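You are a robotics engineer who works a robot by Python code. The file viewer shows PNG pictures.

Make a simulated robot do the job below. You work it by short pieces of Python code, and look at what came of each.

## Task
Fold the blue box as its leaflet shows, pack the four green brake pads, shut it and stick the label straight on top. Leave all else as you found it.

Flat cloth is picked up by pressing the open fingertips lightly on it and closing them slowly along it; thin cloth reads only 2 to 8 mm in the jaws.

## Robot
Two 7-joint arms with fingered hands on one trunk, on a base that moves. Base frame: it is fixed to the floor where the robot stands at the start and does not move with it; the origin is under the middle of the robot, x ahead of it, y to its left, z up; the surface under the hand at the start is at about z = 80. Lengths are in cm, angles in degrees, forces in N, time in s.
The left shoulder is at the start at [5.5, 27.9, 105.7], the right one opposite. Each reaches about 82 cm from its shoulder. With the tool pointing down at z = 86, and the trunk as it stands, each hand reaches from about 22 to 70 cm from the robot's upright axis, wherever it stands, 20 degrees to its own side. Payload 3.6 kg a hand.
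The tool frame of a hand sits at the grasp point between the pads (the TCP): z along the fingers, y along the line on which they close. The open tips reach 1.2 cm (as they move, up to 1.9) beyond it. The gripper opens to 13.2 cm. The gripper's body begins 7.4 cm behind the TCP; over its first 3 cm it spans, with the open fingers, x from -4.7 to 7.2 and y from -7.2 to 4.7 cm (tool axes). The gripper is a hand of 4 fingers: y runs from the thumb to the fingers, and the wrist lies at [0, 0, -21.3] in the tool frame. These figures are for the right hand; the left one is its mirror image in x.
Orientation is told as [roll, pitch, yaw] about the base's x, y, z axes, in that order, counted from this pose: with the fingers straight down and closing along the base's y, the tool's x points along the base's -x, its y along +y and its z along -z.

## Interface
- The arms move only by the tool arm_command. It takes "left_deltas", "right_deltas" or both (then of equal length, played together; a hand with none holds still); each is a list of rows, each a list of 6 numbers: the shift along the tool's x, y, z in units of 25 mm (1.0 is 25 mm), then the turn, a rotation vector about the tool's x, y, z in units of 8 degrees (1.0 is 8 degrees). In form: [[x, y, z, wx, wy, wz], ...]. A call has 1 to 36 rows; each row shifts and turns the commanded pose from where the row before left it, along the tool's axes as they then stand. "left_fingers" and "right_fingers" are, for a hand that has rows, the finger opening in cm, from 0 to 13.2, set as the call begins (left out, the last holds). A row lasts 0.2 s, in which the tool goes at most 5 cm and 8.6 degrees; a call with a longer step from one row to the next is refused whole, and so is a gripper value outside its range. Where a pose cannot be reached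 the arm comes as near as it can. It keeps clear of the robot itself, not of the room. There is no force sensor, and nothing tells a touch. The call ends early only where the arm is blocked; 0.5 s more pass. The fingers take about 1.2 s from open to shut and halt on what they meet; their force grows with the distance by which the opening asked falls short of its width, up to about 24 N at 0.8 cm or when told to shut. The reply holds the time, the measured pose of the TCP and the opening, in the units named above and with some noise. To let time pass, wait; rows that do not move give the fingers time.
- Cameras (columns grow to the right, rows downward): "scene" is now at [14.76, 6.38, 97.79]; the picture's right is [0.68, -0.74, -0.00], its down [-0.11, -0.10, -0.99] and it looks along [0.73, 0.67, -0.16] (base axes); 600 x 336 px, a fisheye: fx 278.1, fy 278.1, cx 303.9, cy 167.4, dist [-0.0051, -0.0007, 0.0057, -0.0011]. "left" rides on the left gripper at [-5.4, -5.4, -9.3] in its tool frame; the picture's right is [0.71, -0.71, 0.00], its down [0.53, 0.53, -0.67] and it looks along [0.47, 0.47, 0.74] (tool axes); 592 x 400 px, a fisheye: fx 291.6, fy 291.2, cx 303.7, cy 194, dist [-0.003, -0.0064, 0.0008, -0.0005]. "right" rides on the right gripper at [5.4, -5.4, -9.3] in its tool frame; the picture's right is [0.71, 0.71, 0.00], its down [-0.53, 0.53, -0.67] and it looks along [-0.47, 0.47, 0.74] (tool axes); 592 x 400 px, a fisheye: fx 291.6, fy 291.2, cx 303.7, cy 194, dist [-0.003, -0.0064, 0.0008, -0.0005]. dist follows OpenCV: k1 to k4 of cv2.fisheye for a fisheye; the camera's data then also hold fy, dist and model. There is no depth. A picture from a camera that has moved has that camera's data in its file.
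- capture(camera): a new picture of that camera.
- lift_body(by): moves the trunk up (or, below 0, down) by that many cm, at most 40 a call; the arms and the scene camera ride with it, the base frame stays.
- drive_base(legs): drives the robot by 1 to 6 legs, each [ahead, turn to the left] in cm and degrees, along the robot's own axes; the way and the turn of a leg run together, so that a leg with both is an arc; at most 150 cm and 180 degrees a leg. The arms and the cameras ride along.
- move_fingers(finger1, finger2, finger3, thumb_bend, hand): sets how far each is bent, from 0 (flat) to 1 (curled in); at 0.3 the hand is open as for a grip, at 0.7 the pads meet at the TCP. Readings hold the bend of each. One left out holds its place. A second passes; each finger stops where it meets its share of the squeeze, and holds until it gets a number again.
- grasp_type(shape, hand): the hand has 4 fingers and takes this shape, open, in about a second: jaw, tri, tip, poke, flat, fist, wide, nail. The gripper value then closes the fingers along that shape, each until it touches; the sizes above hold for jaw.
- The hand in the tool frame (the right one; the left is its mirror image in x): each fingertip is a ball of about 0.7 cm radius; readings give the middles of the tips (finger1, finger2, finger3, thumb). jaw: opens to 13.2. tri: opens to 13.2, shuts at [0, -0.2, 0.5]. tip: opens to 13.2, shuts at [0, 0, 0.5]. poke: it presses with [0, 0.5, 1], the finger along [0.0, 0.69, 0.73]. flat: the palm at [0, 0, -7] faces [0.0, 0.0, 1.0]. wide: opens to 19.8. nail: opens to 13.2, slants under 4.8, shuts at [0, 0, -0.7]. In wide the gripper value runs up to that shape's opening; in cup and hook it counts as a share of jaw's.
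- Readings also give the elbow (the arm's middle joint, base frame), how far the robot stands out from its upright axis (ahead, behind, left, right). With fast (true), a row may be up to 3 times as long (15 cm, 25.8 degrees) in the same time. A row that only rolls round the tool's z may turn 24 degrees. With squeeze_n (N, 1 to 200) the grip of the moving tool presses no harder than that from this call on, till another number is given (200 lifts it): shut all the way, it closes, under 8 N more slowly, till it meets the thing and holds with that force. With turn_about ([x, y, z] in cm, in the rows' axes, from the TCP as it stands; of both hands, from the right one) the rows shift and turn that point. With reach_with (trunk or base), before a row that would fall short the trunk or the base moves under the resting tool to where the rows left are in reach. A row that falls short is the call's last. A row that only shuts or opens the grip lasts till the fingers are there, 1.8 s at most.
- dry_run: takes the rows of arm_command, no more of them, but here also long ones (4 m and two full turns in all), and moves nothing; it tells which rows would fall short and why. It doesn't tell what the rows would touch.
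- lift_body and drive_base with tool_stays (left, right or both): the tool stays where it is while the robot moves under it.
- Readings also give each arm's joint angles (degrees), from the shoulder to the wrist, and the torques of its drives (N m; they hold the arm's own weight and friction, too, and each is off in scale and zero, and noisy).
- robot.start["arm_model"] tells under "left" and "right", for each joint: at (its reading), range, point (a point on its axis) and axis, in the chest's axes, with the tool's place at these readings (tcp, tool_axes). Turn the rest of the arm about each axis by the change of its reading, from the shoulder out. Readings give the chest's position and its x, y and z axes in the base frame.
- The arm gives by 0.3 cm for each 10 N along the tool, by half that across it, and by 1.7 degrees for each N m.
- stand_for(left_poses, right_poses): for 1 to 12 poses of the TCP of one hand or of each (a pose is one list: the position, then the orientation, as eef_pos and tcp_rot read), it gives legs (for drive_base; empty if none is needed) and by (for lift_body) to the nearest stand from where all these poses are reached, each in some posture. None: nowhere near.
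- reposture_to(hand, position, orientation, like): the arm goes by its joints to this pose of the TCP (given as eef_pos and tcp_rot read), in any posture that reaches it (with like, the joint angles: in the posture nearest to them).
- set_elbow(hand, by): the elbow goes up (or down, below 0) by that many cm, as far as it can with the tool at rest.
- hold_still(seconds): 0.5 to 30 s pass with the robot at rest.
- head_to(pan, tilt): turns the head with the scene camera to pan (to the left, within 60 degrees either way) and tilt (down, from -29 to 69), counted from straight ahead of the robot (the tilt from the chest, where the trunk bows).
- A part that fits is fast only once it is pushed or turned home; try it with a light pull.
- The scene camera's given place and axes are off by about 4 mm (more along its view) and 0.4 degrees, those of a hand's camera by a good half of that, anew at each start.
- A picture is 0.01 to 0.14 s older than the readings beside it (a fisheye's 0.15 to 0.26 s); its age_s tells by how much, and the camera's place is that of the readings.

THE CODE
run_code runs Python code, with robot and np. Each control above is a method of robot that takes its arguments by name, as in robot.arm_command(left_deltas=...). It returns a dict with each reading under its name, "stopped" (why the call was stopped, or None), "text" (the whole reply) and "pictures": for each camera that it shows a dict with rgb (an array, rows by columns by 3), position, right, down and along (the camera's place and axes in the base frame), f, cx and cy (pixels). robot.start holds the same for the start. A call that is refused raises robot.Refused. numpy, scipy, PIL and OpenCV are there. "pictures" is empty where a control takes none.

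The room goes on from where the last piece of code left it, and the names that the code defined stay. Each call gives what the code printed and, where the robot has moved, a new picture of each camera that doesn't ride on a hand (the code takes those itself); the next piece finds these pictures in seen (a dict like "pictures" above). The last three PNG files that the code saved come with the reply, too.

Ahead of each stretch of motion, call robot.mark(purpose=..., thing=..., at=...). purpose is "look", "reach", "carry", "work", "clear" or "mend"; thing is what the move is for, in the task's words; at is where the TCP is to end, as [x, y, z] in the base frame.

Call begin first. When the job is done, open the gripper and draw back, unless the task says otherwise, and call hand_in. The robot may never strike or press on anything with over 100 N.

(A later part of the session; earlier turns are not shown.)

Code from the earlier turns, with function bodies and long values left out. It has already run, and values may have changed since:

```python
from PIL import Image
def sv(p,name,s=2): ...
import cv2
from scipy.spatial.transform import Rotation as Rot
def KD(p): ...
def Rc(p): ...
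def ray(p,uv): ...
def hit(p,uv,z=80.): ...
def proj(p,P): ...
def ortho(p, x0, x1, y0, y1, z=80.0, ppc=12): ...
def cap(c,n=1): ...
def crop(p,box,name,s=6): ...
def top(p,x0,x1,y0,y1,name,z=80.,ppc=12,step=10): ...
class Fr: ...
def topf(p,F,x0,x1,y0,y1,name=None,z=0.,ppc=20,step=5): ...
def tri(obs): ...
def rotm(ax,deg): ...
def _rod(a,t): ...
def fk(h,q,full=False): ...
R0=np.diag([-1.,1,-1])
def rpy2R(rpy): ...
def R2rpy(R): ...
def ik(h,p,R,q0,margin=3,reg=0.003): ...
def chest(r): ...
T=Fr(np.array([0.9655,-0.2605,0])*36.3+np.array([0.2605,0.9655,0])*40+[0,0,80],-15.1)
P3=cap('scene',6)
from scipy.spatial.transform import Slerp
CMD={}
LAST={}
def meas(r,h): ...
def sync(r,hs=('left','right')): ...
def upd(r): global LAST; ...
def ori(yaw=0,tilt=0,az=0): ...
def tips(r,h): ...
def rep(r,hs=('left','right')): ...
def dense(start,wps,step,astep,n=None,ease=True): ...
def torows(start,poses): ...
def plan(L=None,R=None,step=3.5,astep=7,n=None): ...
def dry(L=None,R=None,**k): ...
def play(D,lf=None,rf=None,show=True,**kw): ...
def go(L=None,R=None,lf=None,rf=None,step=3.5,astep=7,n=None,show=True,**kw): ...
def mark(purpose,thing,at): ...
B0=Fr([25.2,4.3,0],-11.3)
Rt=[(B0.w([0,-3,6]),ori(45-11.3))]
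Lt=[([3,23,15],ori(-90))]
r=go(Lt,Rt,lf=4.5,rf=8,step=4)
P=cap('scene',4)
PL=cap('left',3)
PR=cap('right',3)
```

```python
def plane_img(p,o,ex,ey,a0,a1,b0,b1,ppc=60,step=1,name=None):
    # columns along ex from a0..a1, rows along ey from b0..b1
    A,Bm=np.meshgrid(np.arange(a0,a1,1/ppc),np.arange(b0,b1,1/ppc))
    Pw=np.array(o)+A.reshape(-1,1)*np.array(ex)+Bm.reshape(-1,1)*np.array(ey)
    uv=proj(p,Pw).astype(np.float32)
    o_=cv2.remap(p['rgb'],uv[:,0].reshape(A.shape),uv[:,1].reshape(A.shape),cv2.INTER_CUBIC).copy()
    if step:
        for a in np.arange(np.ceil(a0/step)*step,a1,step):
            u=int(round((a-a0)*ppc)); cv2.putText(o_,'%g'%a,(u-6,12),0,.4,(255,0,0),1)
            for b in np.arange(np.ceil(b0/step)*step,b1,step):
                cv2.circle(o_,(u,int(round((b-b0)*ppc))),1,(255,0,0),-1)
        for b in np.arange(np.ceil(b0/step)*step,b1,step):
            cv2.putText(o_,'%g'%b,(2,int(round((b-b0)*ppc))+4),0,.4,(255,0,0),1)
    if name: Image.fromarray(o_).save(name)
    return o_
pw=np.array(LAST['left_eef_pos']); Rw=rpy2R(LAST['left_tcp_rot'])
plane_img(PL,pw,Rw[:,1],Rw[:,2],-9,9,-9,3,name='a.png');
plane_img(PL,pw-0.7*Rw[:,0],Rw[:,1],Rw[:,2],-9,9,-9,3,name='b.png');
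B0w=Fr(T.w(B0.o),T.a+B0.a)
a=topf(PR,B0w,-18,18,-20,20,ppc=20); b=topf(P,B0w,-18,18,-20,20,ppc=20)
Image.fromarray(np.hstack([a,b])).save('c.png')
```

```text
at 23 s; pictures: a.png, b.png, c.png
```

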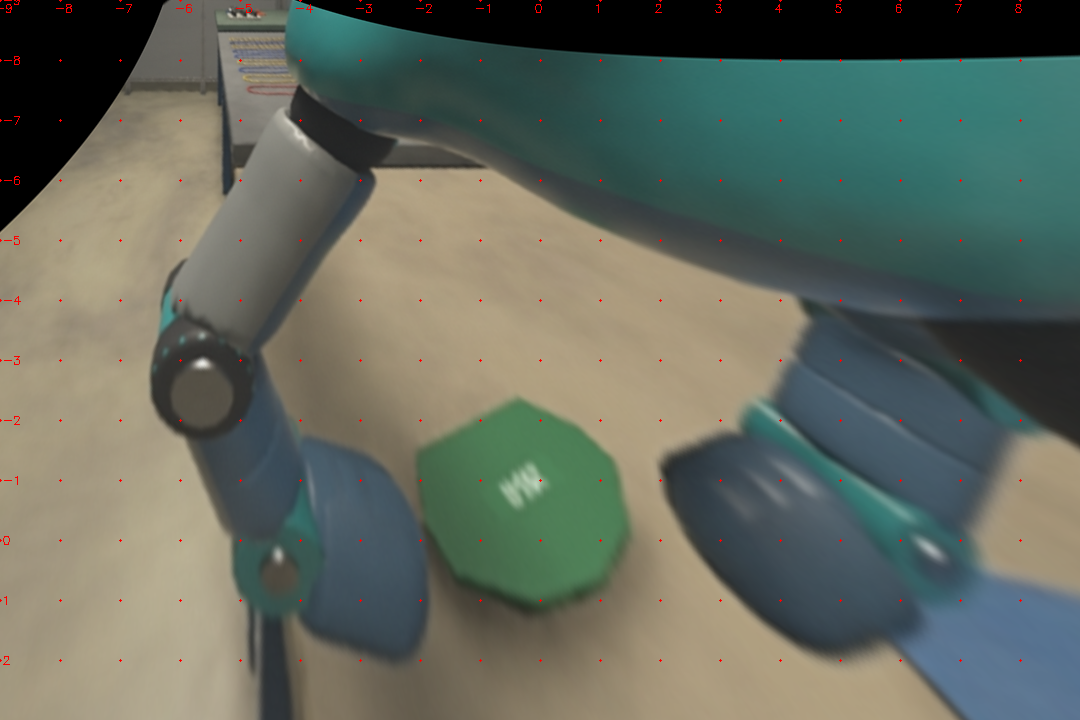

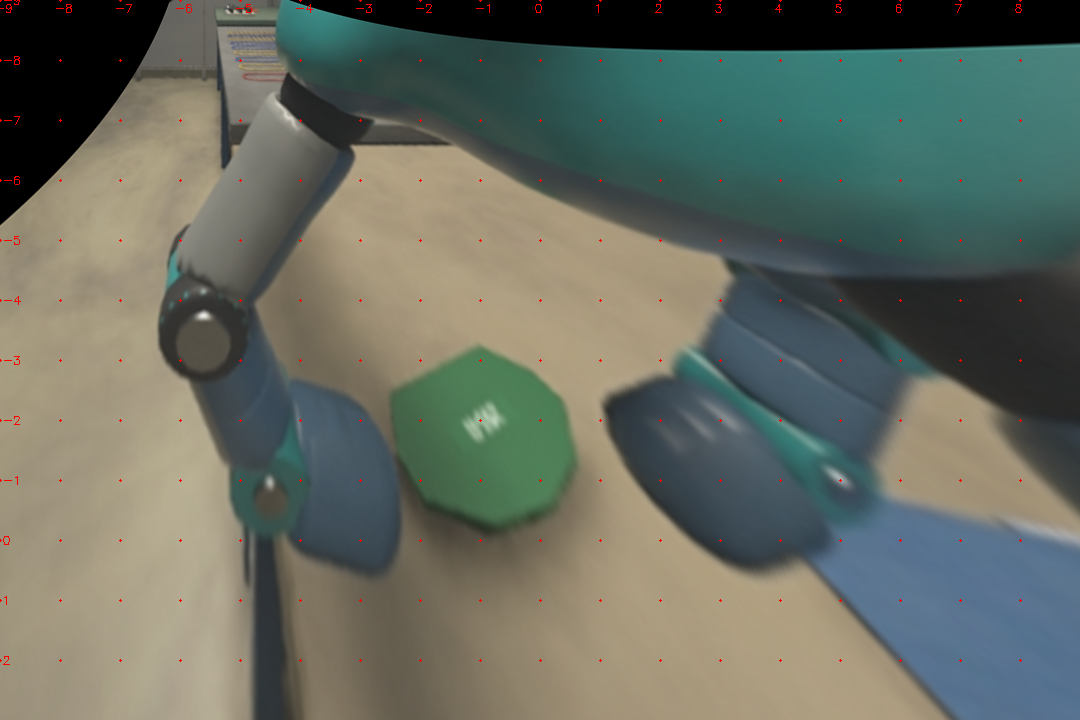

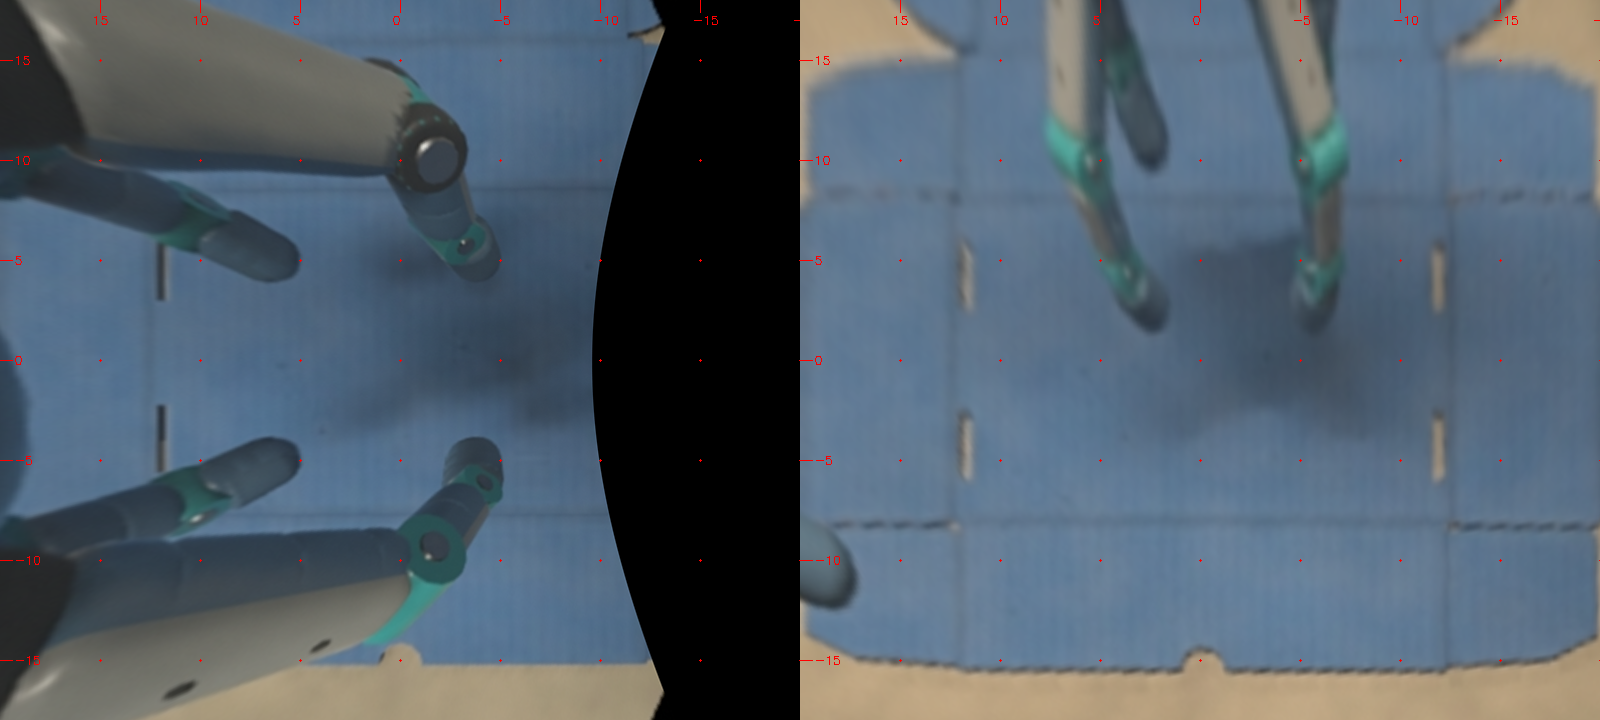

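```python
ph=B0.w([1,-5.5,1.05])
mark('reach','blue box',ph)
r=go(R=[(B0.w([1,-5.5,2.6]),ori(45-11.3)),(ph,ori(45-11.3))],step=1.5)
print(tips(r,'right'),r['right_fingertips'])
```

```text
t 24.3 stopped: None chest z 123.61
  left pos [ 2.75 22.82 15.32] err [-0.25 -0.18  0.32] rot err [ 0.1 -0.2  0.1] w 4.73 q [  53.   55.  -62.  135. -108.   95.  -93.] tau [10.39  5.19  3.64  1.92 -0.01  0.03 -0.14] elb [-1.81 51.54 35.08]
  right pos [25.09 -1.41  1.57] err [-0.01 -0.12  0.52] rot err [ 0.03 -0.22 -0.1 ] w 7.91 q [ 70.   7. -80.  42.  77. -71. -74.] tau [11.27  1.32  0.89 -0.2  -0.03 -0.21  0.03] elb [  5.16 -20.    33.11]
[[21.24 -3.89  0.99]
 [22.64  2.39  1.16]
 [28.91  1.1   1.04]
 [27.68 -5.39  1.08]] [[4.59, 0.06, 0.56], [-0.05, 4.52, 0.4], [-4.56, -0.02, 0.55], [0.05, -4.75, 0.5]]
at 24 s; pictures: scene
```

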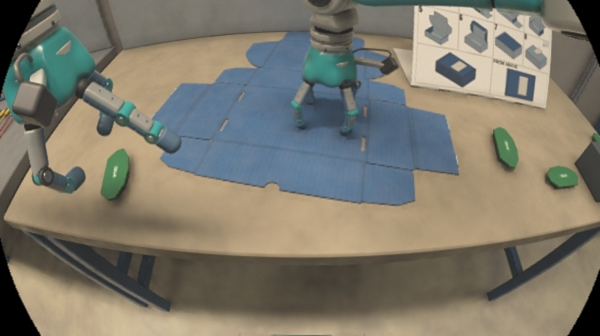

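```python
B1=Fr([18,-0.2,0],0)
Bm=Fr([22.2,1.6,0],-6.5)
Rt=[(Bm.w([1,-5.5,1.0]),ori(45-6.5)),(B1.w([1,-5.5,1.0]),ori(45))]
Lt=[([3.6,9.5,3.0],ori(-90))]
mark('work','blue box',Rt[-1][0])
r=go(Lt,Rt,n=10)
P=cap('scene',4); PL=cap('left',3); PR=cap('right',3)
sv(P,'a.png',3); sv(PL,'b.png')
B1w=Fr(T.w(B1.o),T.a+B1.a)
a=topf(PR,B1w,-20,20,-20,20,z=.3,ppc=20); b=topf(P,B1w,-20,20,-30,30,z=.3,ppc=20)
Image.fromarray(np.hstack([a,b])).save('c.png')
```

```text
t 26.7 stopped: None chest z 123.7
  left pos [3.34 9.41 3.36] err [-0.26 -0.09  0.36] rot err [ 0.2 -0.2  0.1] w 4.73 q [  52.   26.  -77.  109. -126.   90.  -90.] tau [11.72  2.17  3.86  3.37  0.    0.   -0.09] elb [ 1.15 38.42 26.91]
  right pos [19.25 -5.65  1.56] err [0.25 0.05 0.56] rot err [-0.14 -0.14 -0.  ] w 8.05 q [ 67.  23. -84.  74.  74. -70. -69.] tau [ 9.96  2.15  1.08  0.04  0.14 -0.51  0.08] elb [  5.49 -28.76  33.31]
at 27 s; pictures: scene, a.png, b.png, c.png
```

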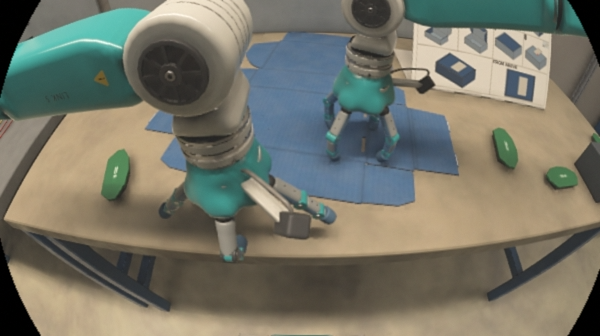

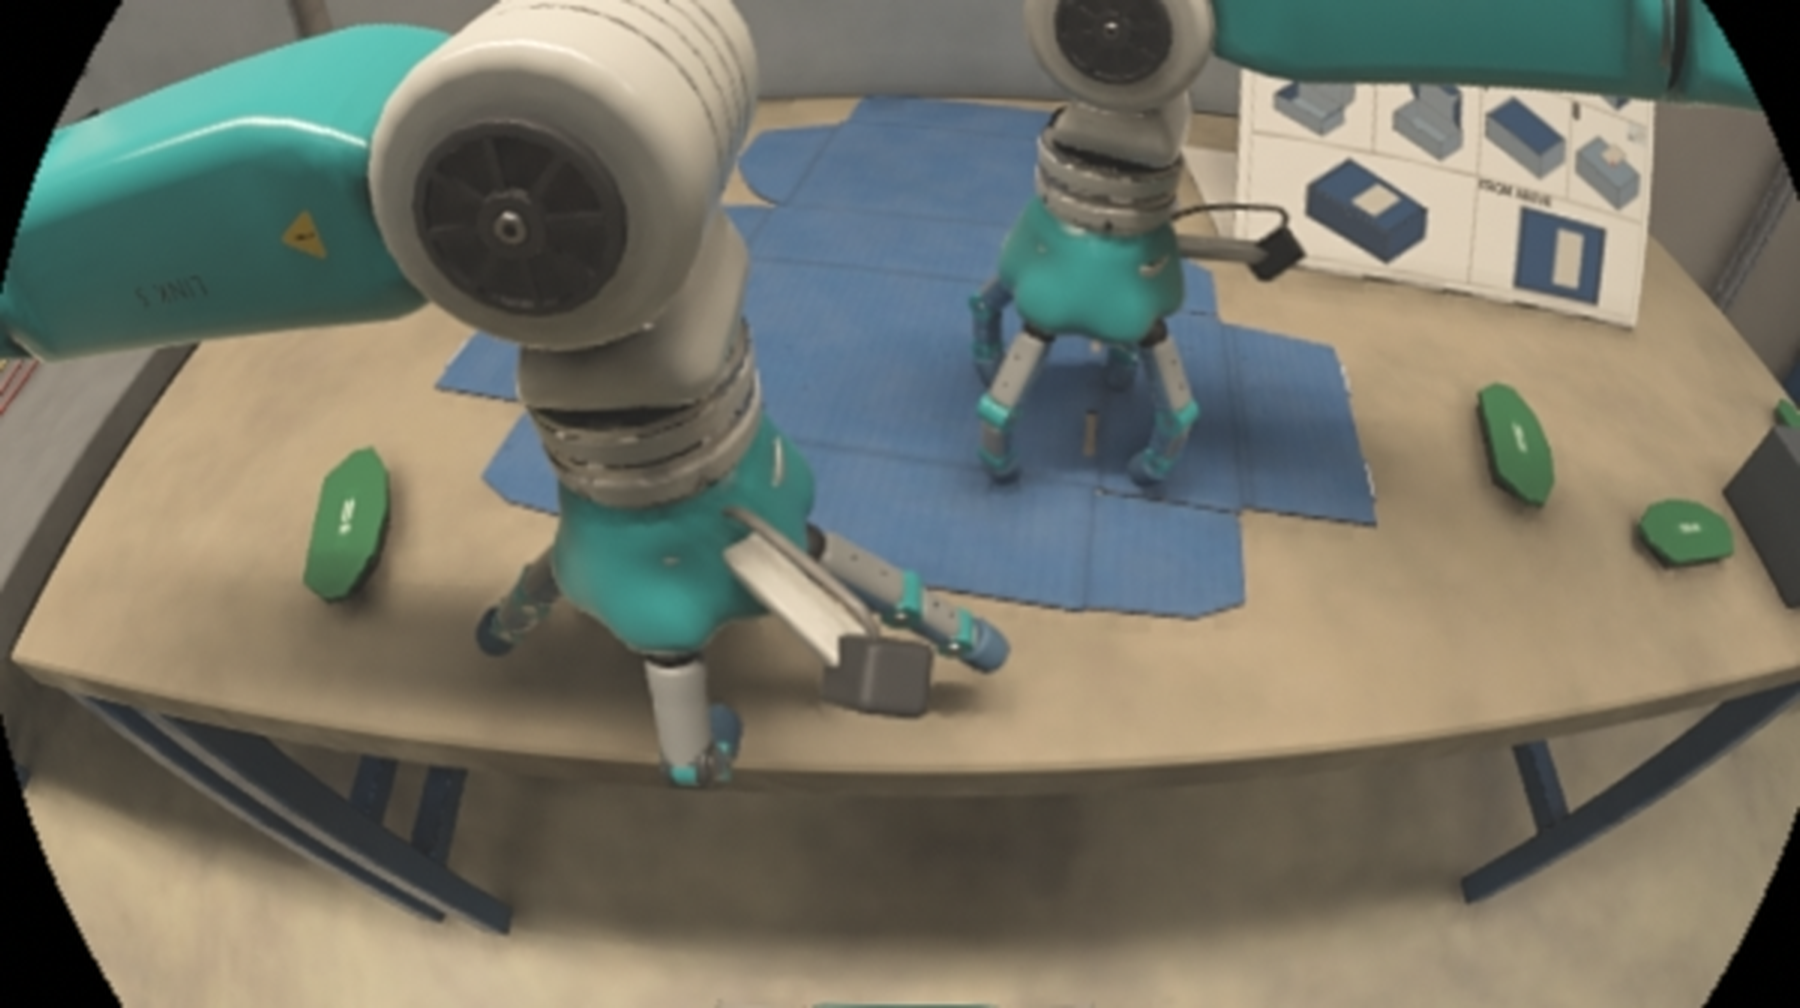

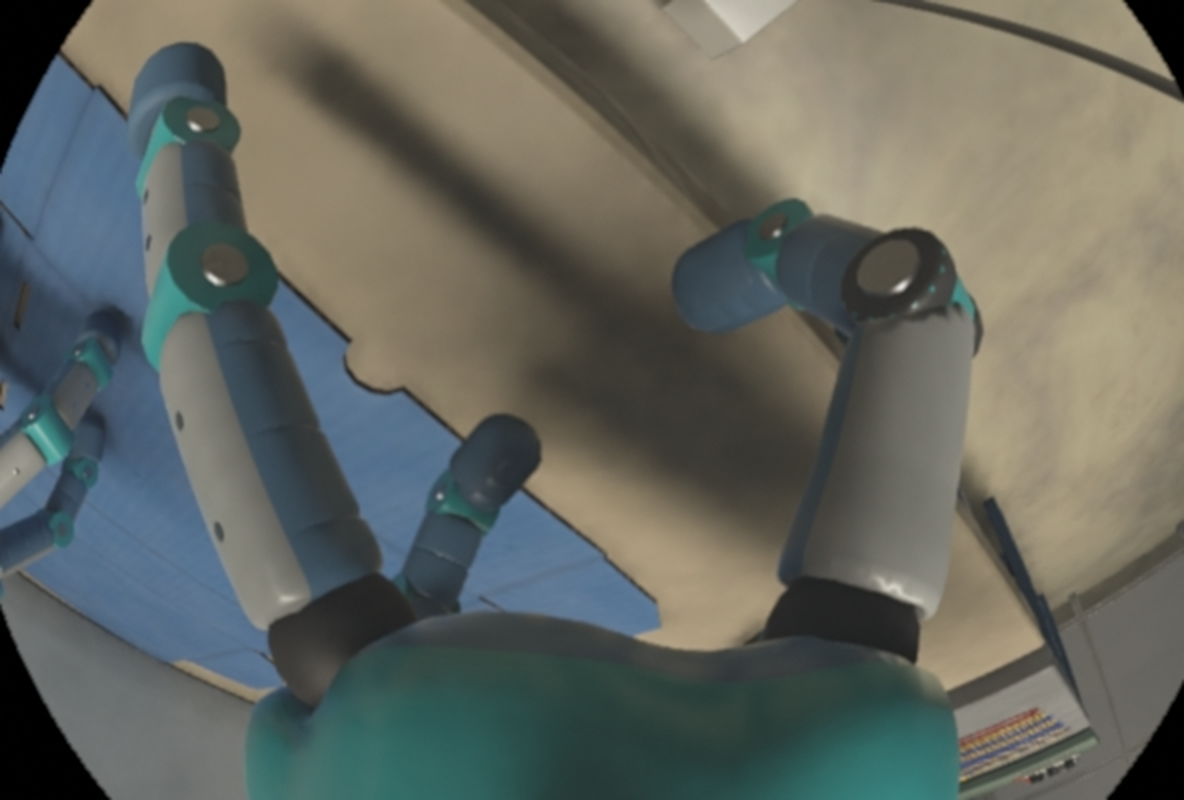

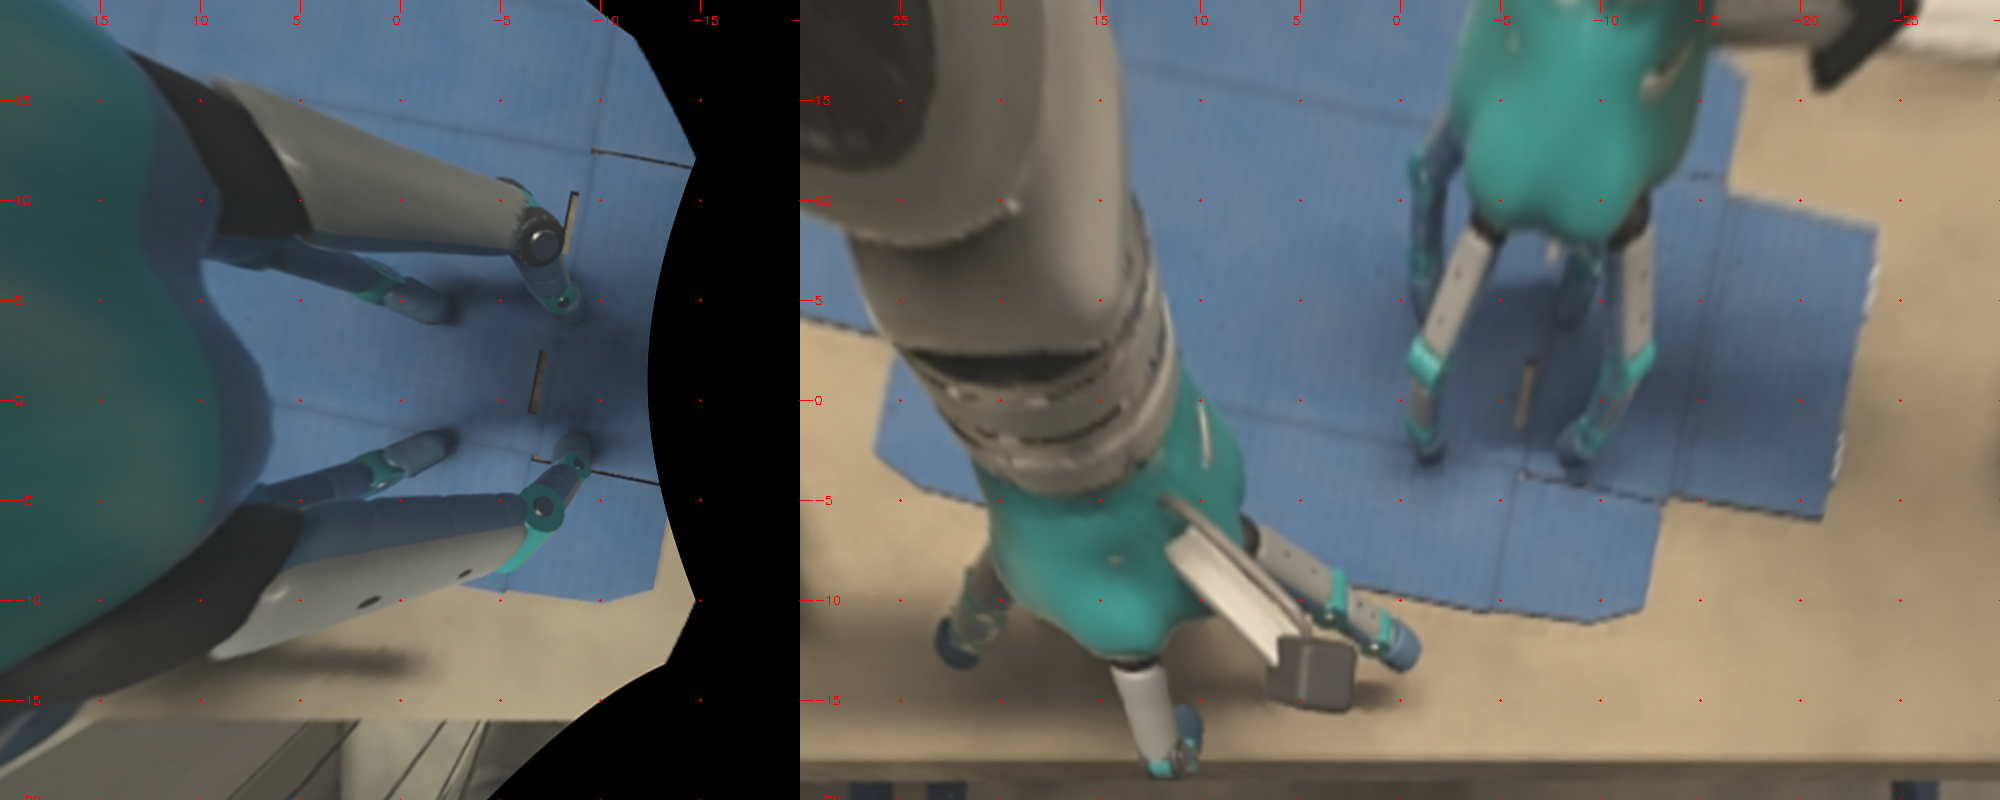

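```python
sync(LAST,['left'])
B=B0
def bo(yaw=0,tilt=0,az=0,F=None):
    F=F or B; return F.R@ori(yaw,tilt,az)
def bp(p,yaw=0,tilt=0,az=0): return (B.w(p),bo(yaw,tilt,az))
pr=CMD['right'][0]
Rt=[(pr+[0.3,0.2,1.2],CMD['right'][1]),bp([1,-5.5,2.2],45),bp([1,-5.5,1.0],45)]
Lt=[bp([-14.2,9,1.6],-90,3,0),bp([-14.2,9,0.6],-90,3,0)]
mark('reach','front wall of the blue box',B.w([-14.2,9,0.05]))
r=go(Lt,Rt,n=8)
r=go([bp([-14.2,9,0.05],-90,3,0)],n=2)
print(B.l(tips(r,'left')),r['left_fingertips'])
P=cap('scene',3); PL=cap('left',3)
sv(P,'a.png',3); sv(PL,'b.png')
```

```text
t 28.9 stopped: None chest z 123.5
  left pos [13.32 16.    0.38] err [ 0.29  0.09 -0.22] rot err [-0.08  0.12 -0.  ] w 4.73 q [  54.   34.  -76.   96. -122.   76. -118.] tau [12.84  3.96  4.09  2.78  0.01  0.05 -0.07] elb [ 1.63 42.24 29.46]
  right pos [25.16 -1.33  1.47] err [ 0.05 -0.04  0.47] rot err [-0.17 -0.11  0.3 ] w 8.01 q [ 70.   7. -80.  42.  78. -71. -74.] tau [11.15  1.43  0.91 -0.1  -0.04  0.21  0.11] elb [  5.18 -19.84  32.67]
t 29.6 stopped: None chest z 123.49
  left pos [13.25 15.75  0.  ] err [ 0.21 -0.16 -0.05] rot err [ 0.  0. -0.] w 4.75 q [  54.   34.  -76.   95. -123.   76. -118.] tau [11.17  3.49  3.25  2.74  0.11 -0.11 -0.09] elb [ 1.09 42.14 29.1 ]
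  right pos [25.16 -1.33  1.48] err [ 0.05 -0.04  0.48] rot err [ 0.06 -0.08  0.2 ] w 8.02 q [ 70.   7. -80.  42.  78. -71. -75.] tau [11.21  1.11  0.78  0.04 -0.1   0.12  0.2 ] elb [  5.18 -19.84  32.67]
[[-14.    -0.74   0.99]
 [-11.04   8.93   0.79]
 [-14.03  18.53   0.99]
 [-16.93   8.89   0.54]] [[-9.63, 0.02, -0.99], [0.04, 2.96, -0.64], [9.64, -0.01, -0.99], [0.0, -2.93, -0.69]]
at 30 s; pictures: scene, a.png, b.png
```

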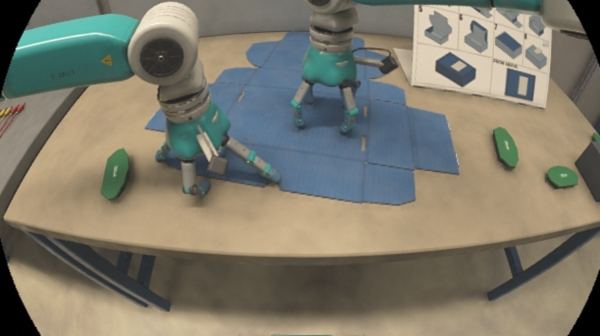

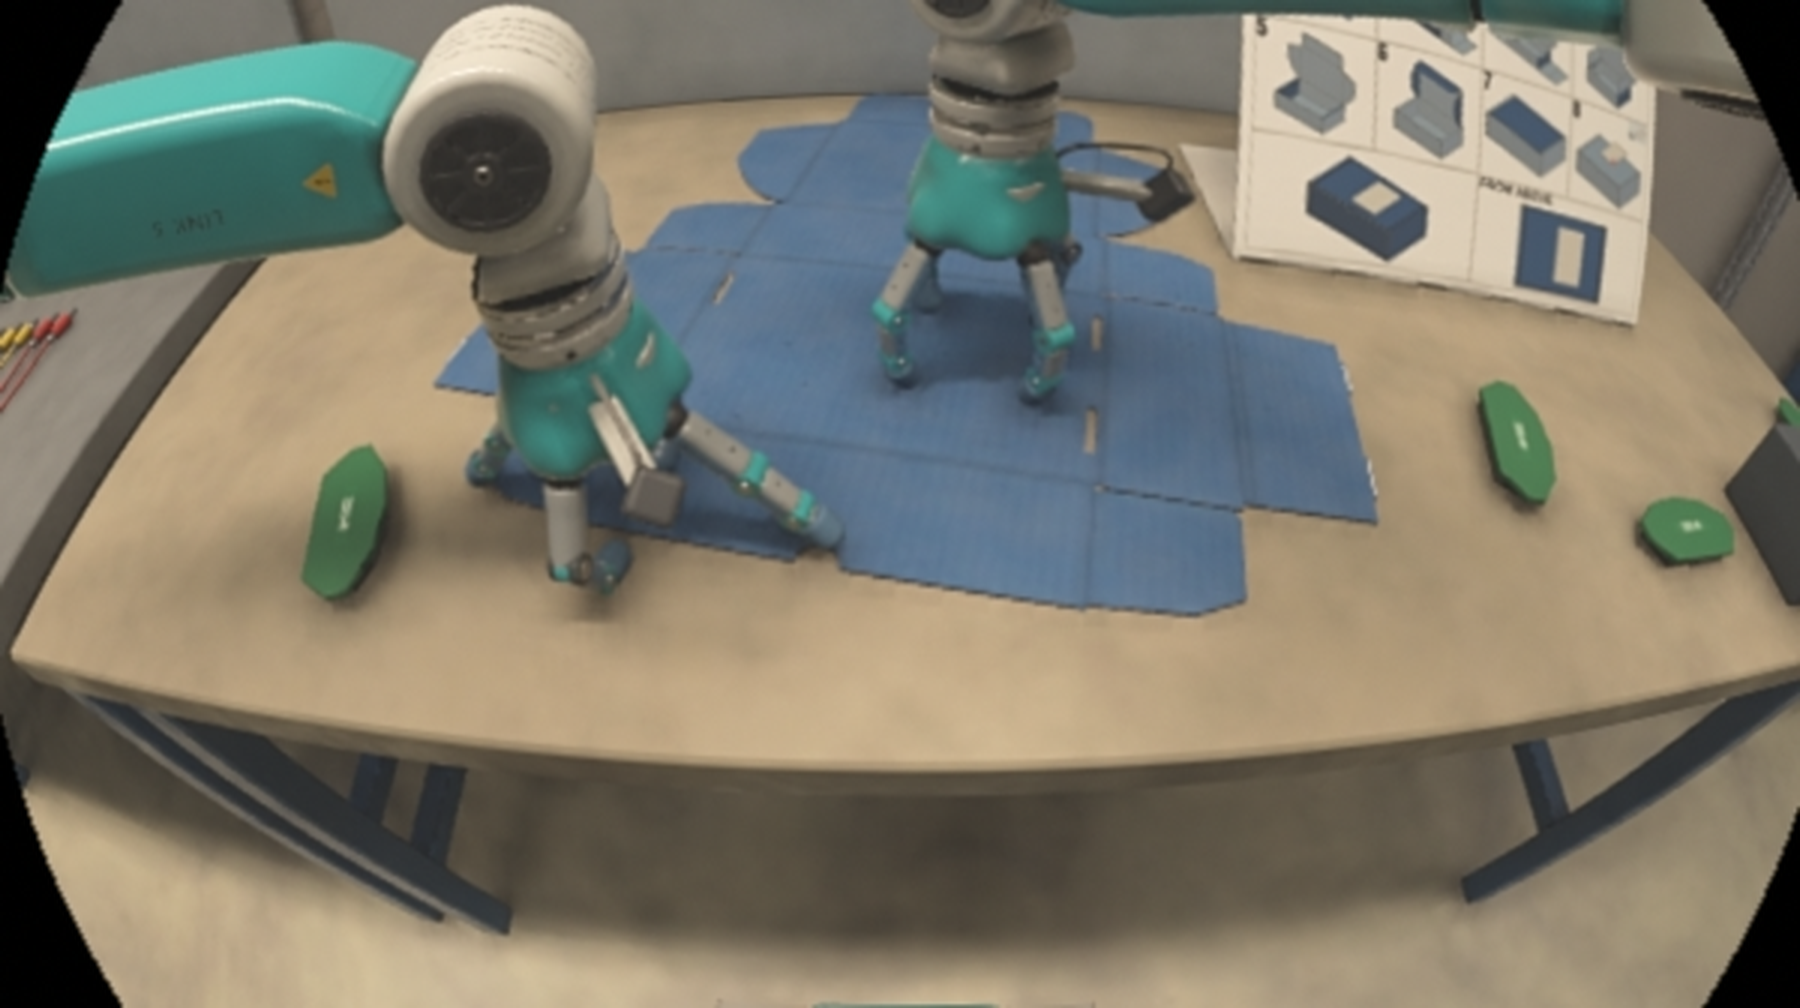

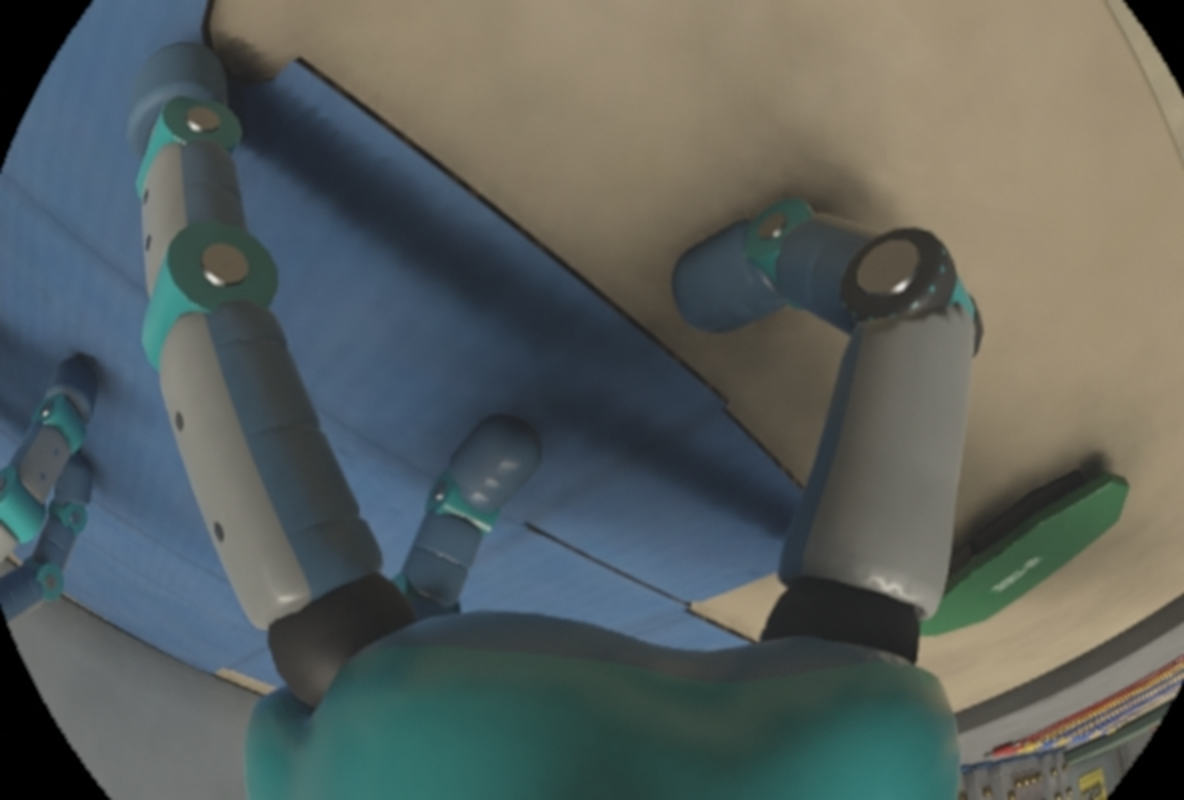

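```python
def BW(F=None):
    F=F or B; return Fr(T.w(F.o),T.a+F.a)
def hb(p,uv,z,F=None): 
    return BW(F).l(hit(p,uv,80+z))
pts=np.array([(299,59),(726,401),(527,523),(690,604),(210,45)])/2
for z in (-0.3,0,0.3): print(z,hb(PL,pts,z))
print(BW().l(PL['position']))
a=topf(PL,BW(),-20,-3,-4,22,z=0.2,ppc=50,step=1); Image.fromarray(a).save('a.png')
crop(PL,(290,80,470,220),'b.png',7)
crop(P,(150,140,300,220),'c.png',9)
```

```text
-0.3 [[-14.78   0.56  -0.3 ]
 [-14.81  11.83  -0.3 ]
 [ -7.36  12.03  -0.3 ]
 [ -7.41  19.77  -0.3 ]
 [-13.95  -1.28  -0.3 ]]
0 [[-14.94   0.65   0.  ]
 [-14.97  11.57   0.  ]
 [ -7.76  11.76   0.  ]
 [ -7.81  19.25   0.  ]
 [-14.13  -1.12   0.  ]]
0.3 [[-15.1    0.75   0.3 ]
 [-15.13  11.3    0.3 ]
 [ -8.16  11.48   0.3 ]
 [ -8.21  18.73   0.3 ]
 [-14.32  -0.97   0.3 ]]
[-19.75   3.55   9.05]
at 30 s; pictures: a.png, b.png, c.png
```

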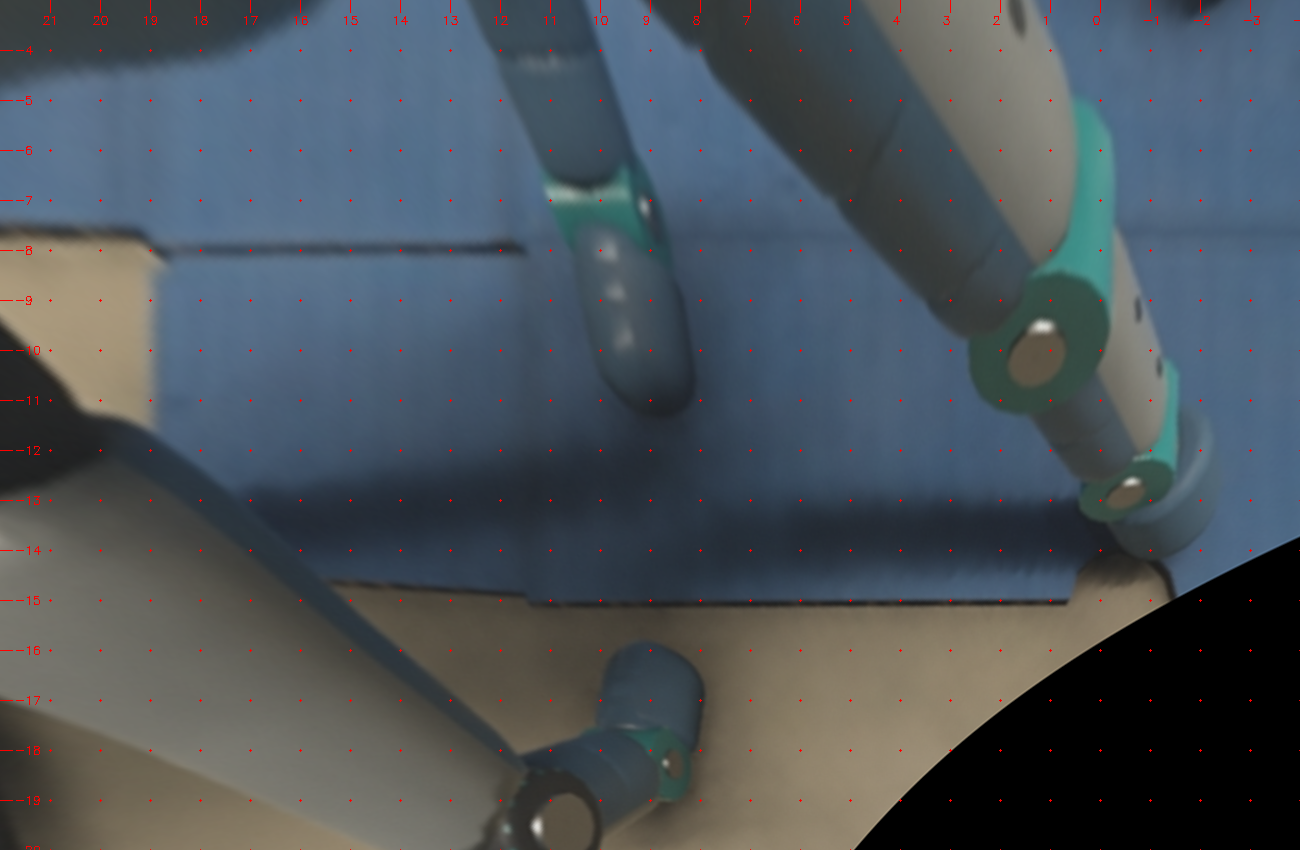

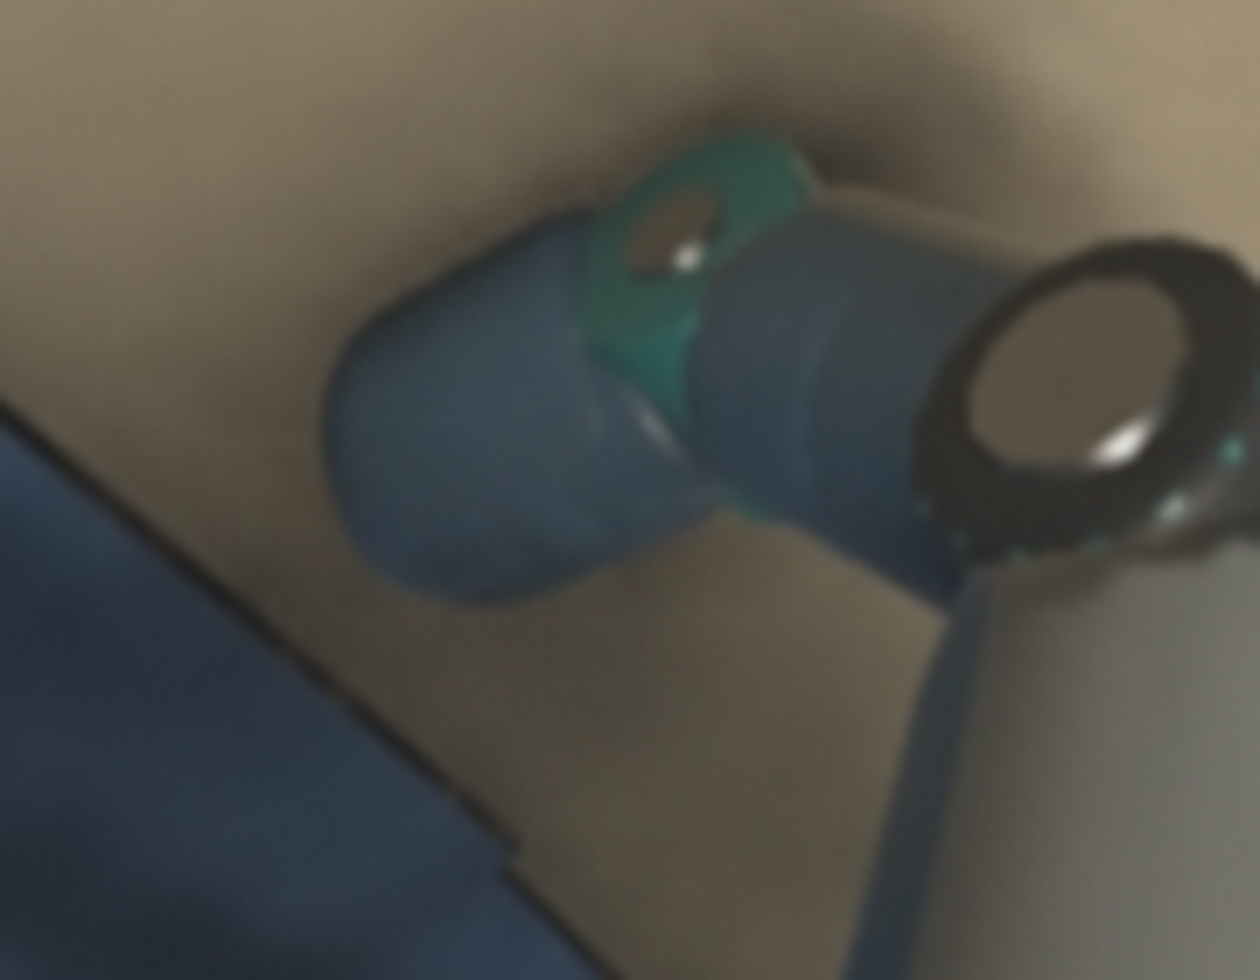

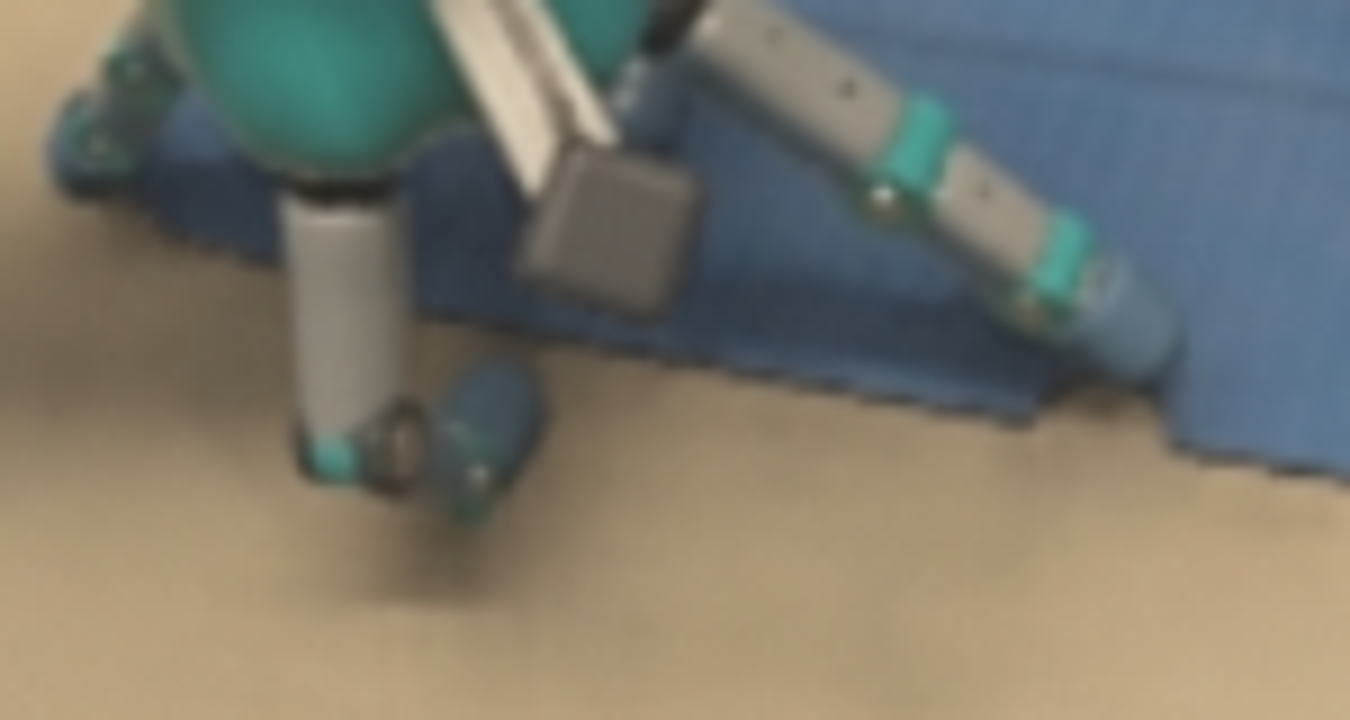

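```python
mark('work','front wall of the blue box',B.w([-12.7,9,-0.3]))
r=go([bp([-14.1,9,-0.3],-90,3,0)],n=1)
print(B.l(tips(r,'left')))
```

```text
t 30.3 stopped: None chest z 123.46
  left pos [13.3  15.89  0.04] err [0.17 0.   0.34] rot err [-0.1   0.02  0.1 ] w 4.75 q [  54.   34.  -76.   95. -122.   76. -118.] tau [10.    2.33  2.4   1.64  0.02 -0.44 -0.13] elb [ 1.14 41.85 29.23]
  right pos [25.15 -1.33  1.49] err [ 0.04 -0.04  0.49] rot err [-0.03 -0.14  0.2 ] w 8.02 q [ 70.   7. -80.  42.  78. -71. -75.] tau [11.19  1.31  1.17  0.9   0.06 -0.15  0.09] elb [  5.18 -19.84  32.67]
[[-13.95  -0.59   1.05]
 [-11.21   9.01   0.93]
 [-14.02  18.68   1.01]
 [-16.87   8.97   0.67]]
at 30 s; pictures: scene
```

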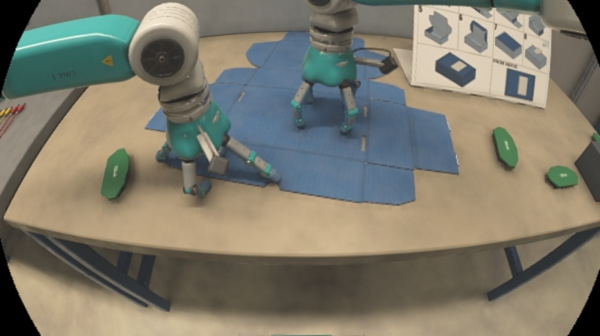

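```python
r=go([bp([-13.8,9,-0.05],-90,3,0),bp([-12.55,9,-0.05],-90,3,0)],n=4)
print(B.l(tips(r,'left')))
PL=cap('left',2); crop(PL,(200,0,500,260),'a.png',4)
r=go([bp([-12.45,9,0.6],-90,3,0),bp([-12.25,9,1.6],-90,3,0)],n=4)
print(B.l(tips(r,'left')))
P=cap('scene',2); PL=cap('left',2)
sv(P,'b.png',3); sv(PL,'c.png')
```

```text
t 31.7 stopped: None chest z 123.45
  left pos [14.66 15.5   0.1 ] err [ 0.   -0.08  0.15] rot err [-0.04  0.31  0.1 ] w 4.66 q [  55.   32.  -76.   91. -121.   76. -120.] tau [12.33  3.52  3.36  1.   -0.61 -0.67 -0.08] elb [ 2.18 41.08 29.28]
  right pos [25.14 -1.34  1.49] err [ 0.04 -0.05  0.49] rot err [ 0.11 -0.17  0.1 ] w 8.02 q [ 70.   7. -80.  42.  78. -71. -75.] tau [11.24  0.53  1.46 -0.22  0.14 -0.2   0.05] elb [  5.48 -19.9   32.61]
[[-12.54  -0.71   1.11]
 [ -9.66   8.85   0.96]
 [-12.6   18.56   1.07]
 [-15.66   8.87   0.55]]
t 33.0 stopped: None chest z 123.48
  left pos [15.1  15.56  1.5 ] err [ 0.15  0.03 -0.1 ] rot err [-0.06  0.22 -0.  ] w 4.2 q [  56.   33.  -75.   92. -120.   77. -120.] tau [13.8   3.5   4.14  2.21  0.07  0.12 -0.15] elb [ 2.39 41.25 30.34]
  right pos [25.17 -1.32  1.5 ] err [ 0.06 -0.03  0.5 ] rot err [0.06 0.28 0.1 ] w 7.99 q [ 70.   7. -80.  41.  78. -71. -75.] tau [11.89  0.9   1.01  0.08 -0.04  0.17  0.14] elb [  5.47 -19.65  32.85]
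[[-12.13  -0.41   2.47]
 [ -9.24   8.99   2.36]
 [-12.06  18.52   2.42]
 [-15.06   9.08   2.02]]
at 33 s; pictures: scene, a.png, b.png, c.png
```

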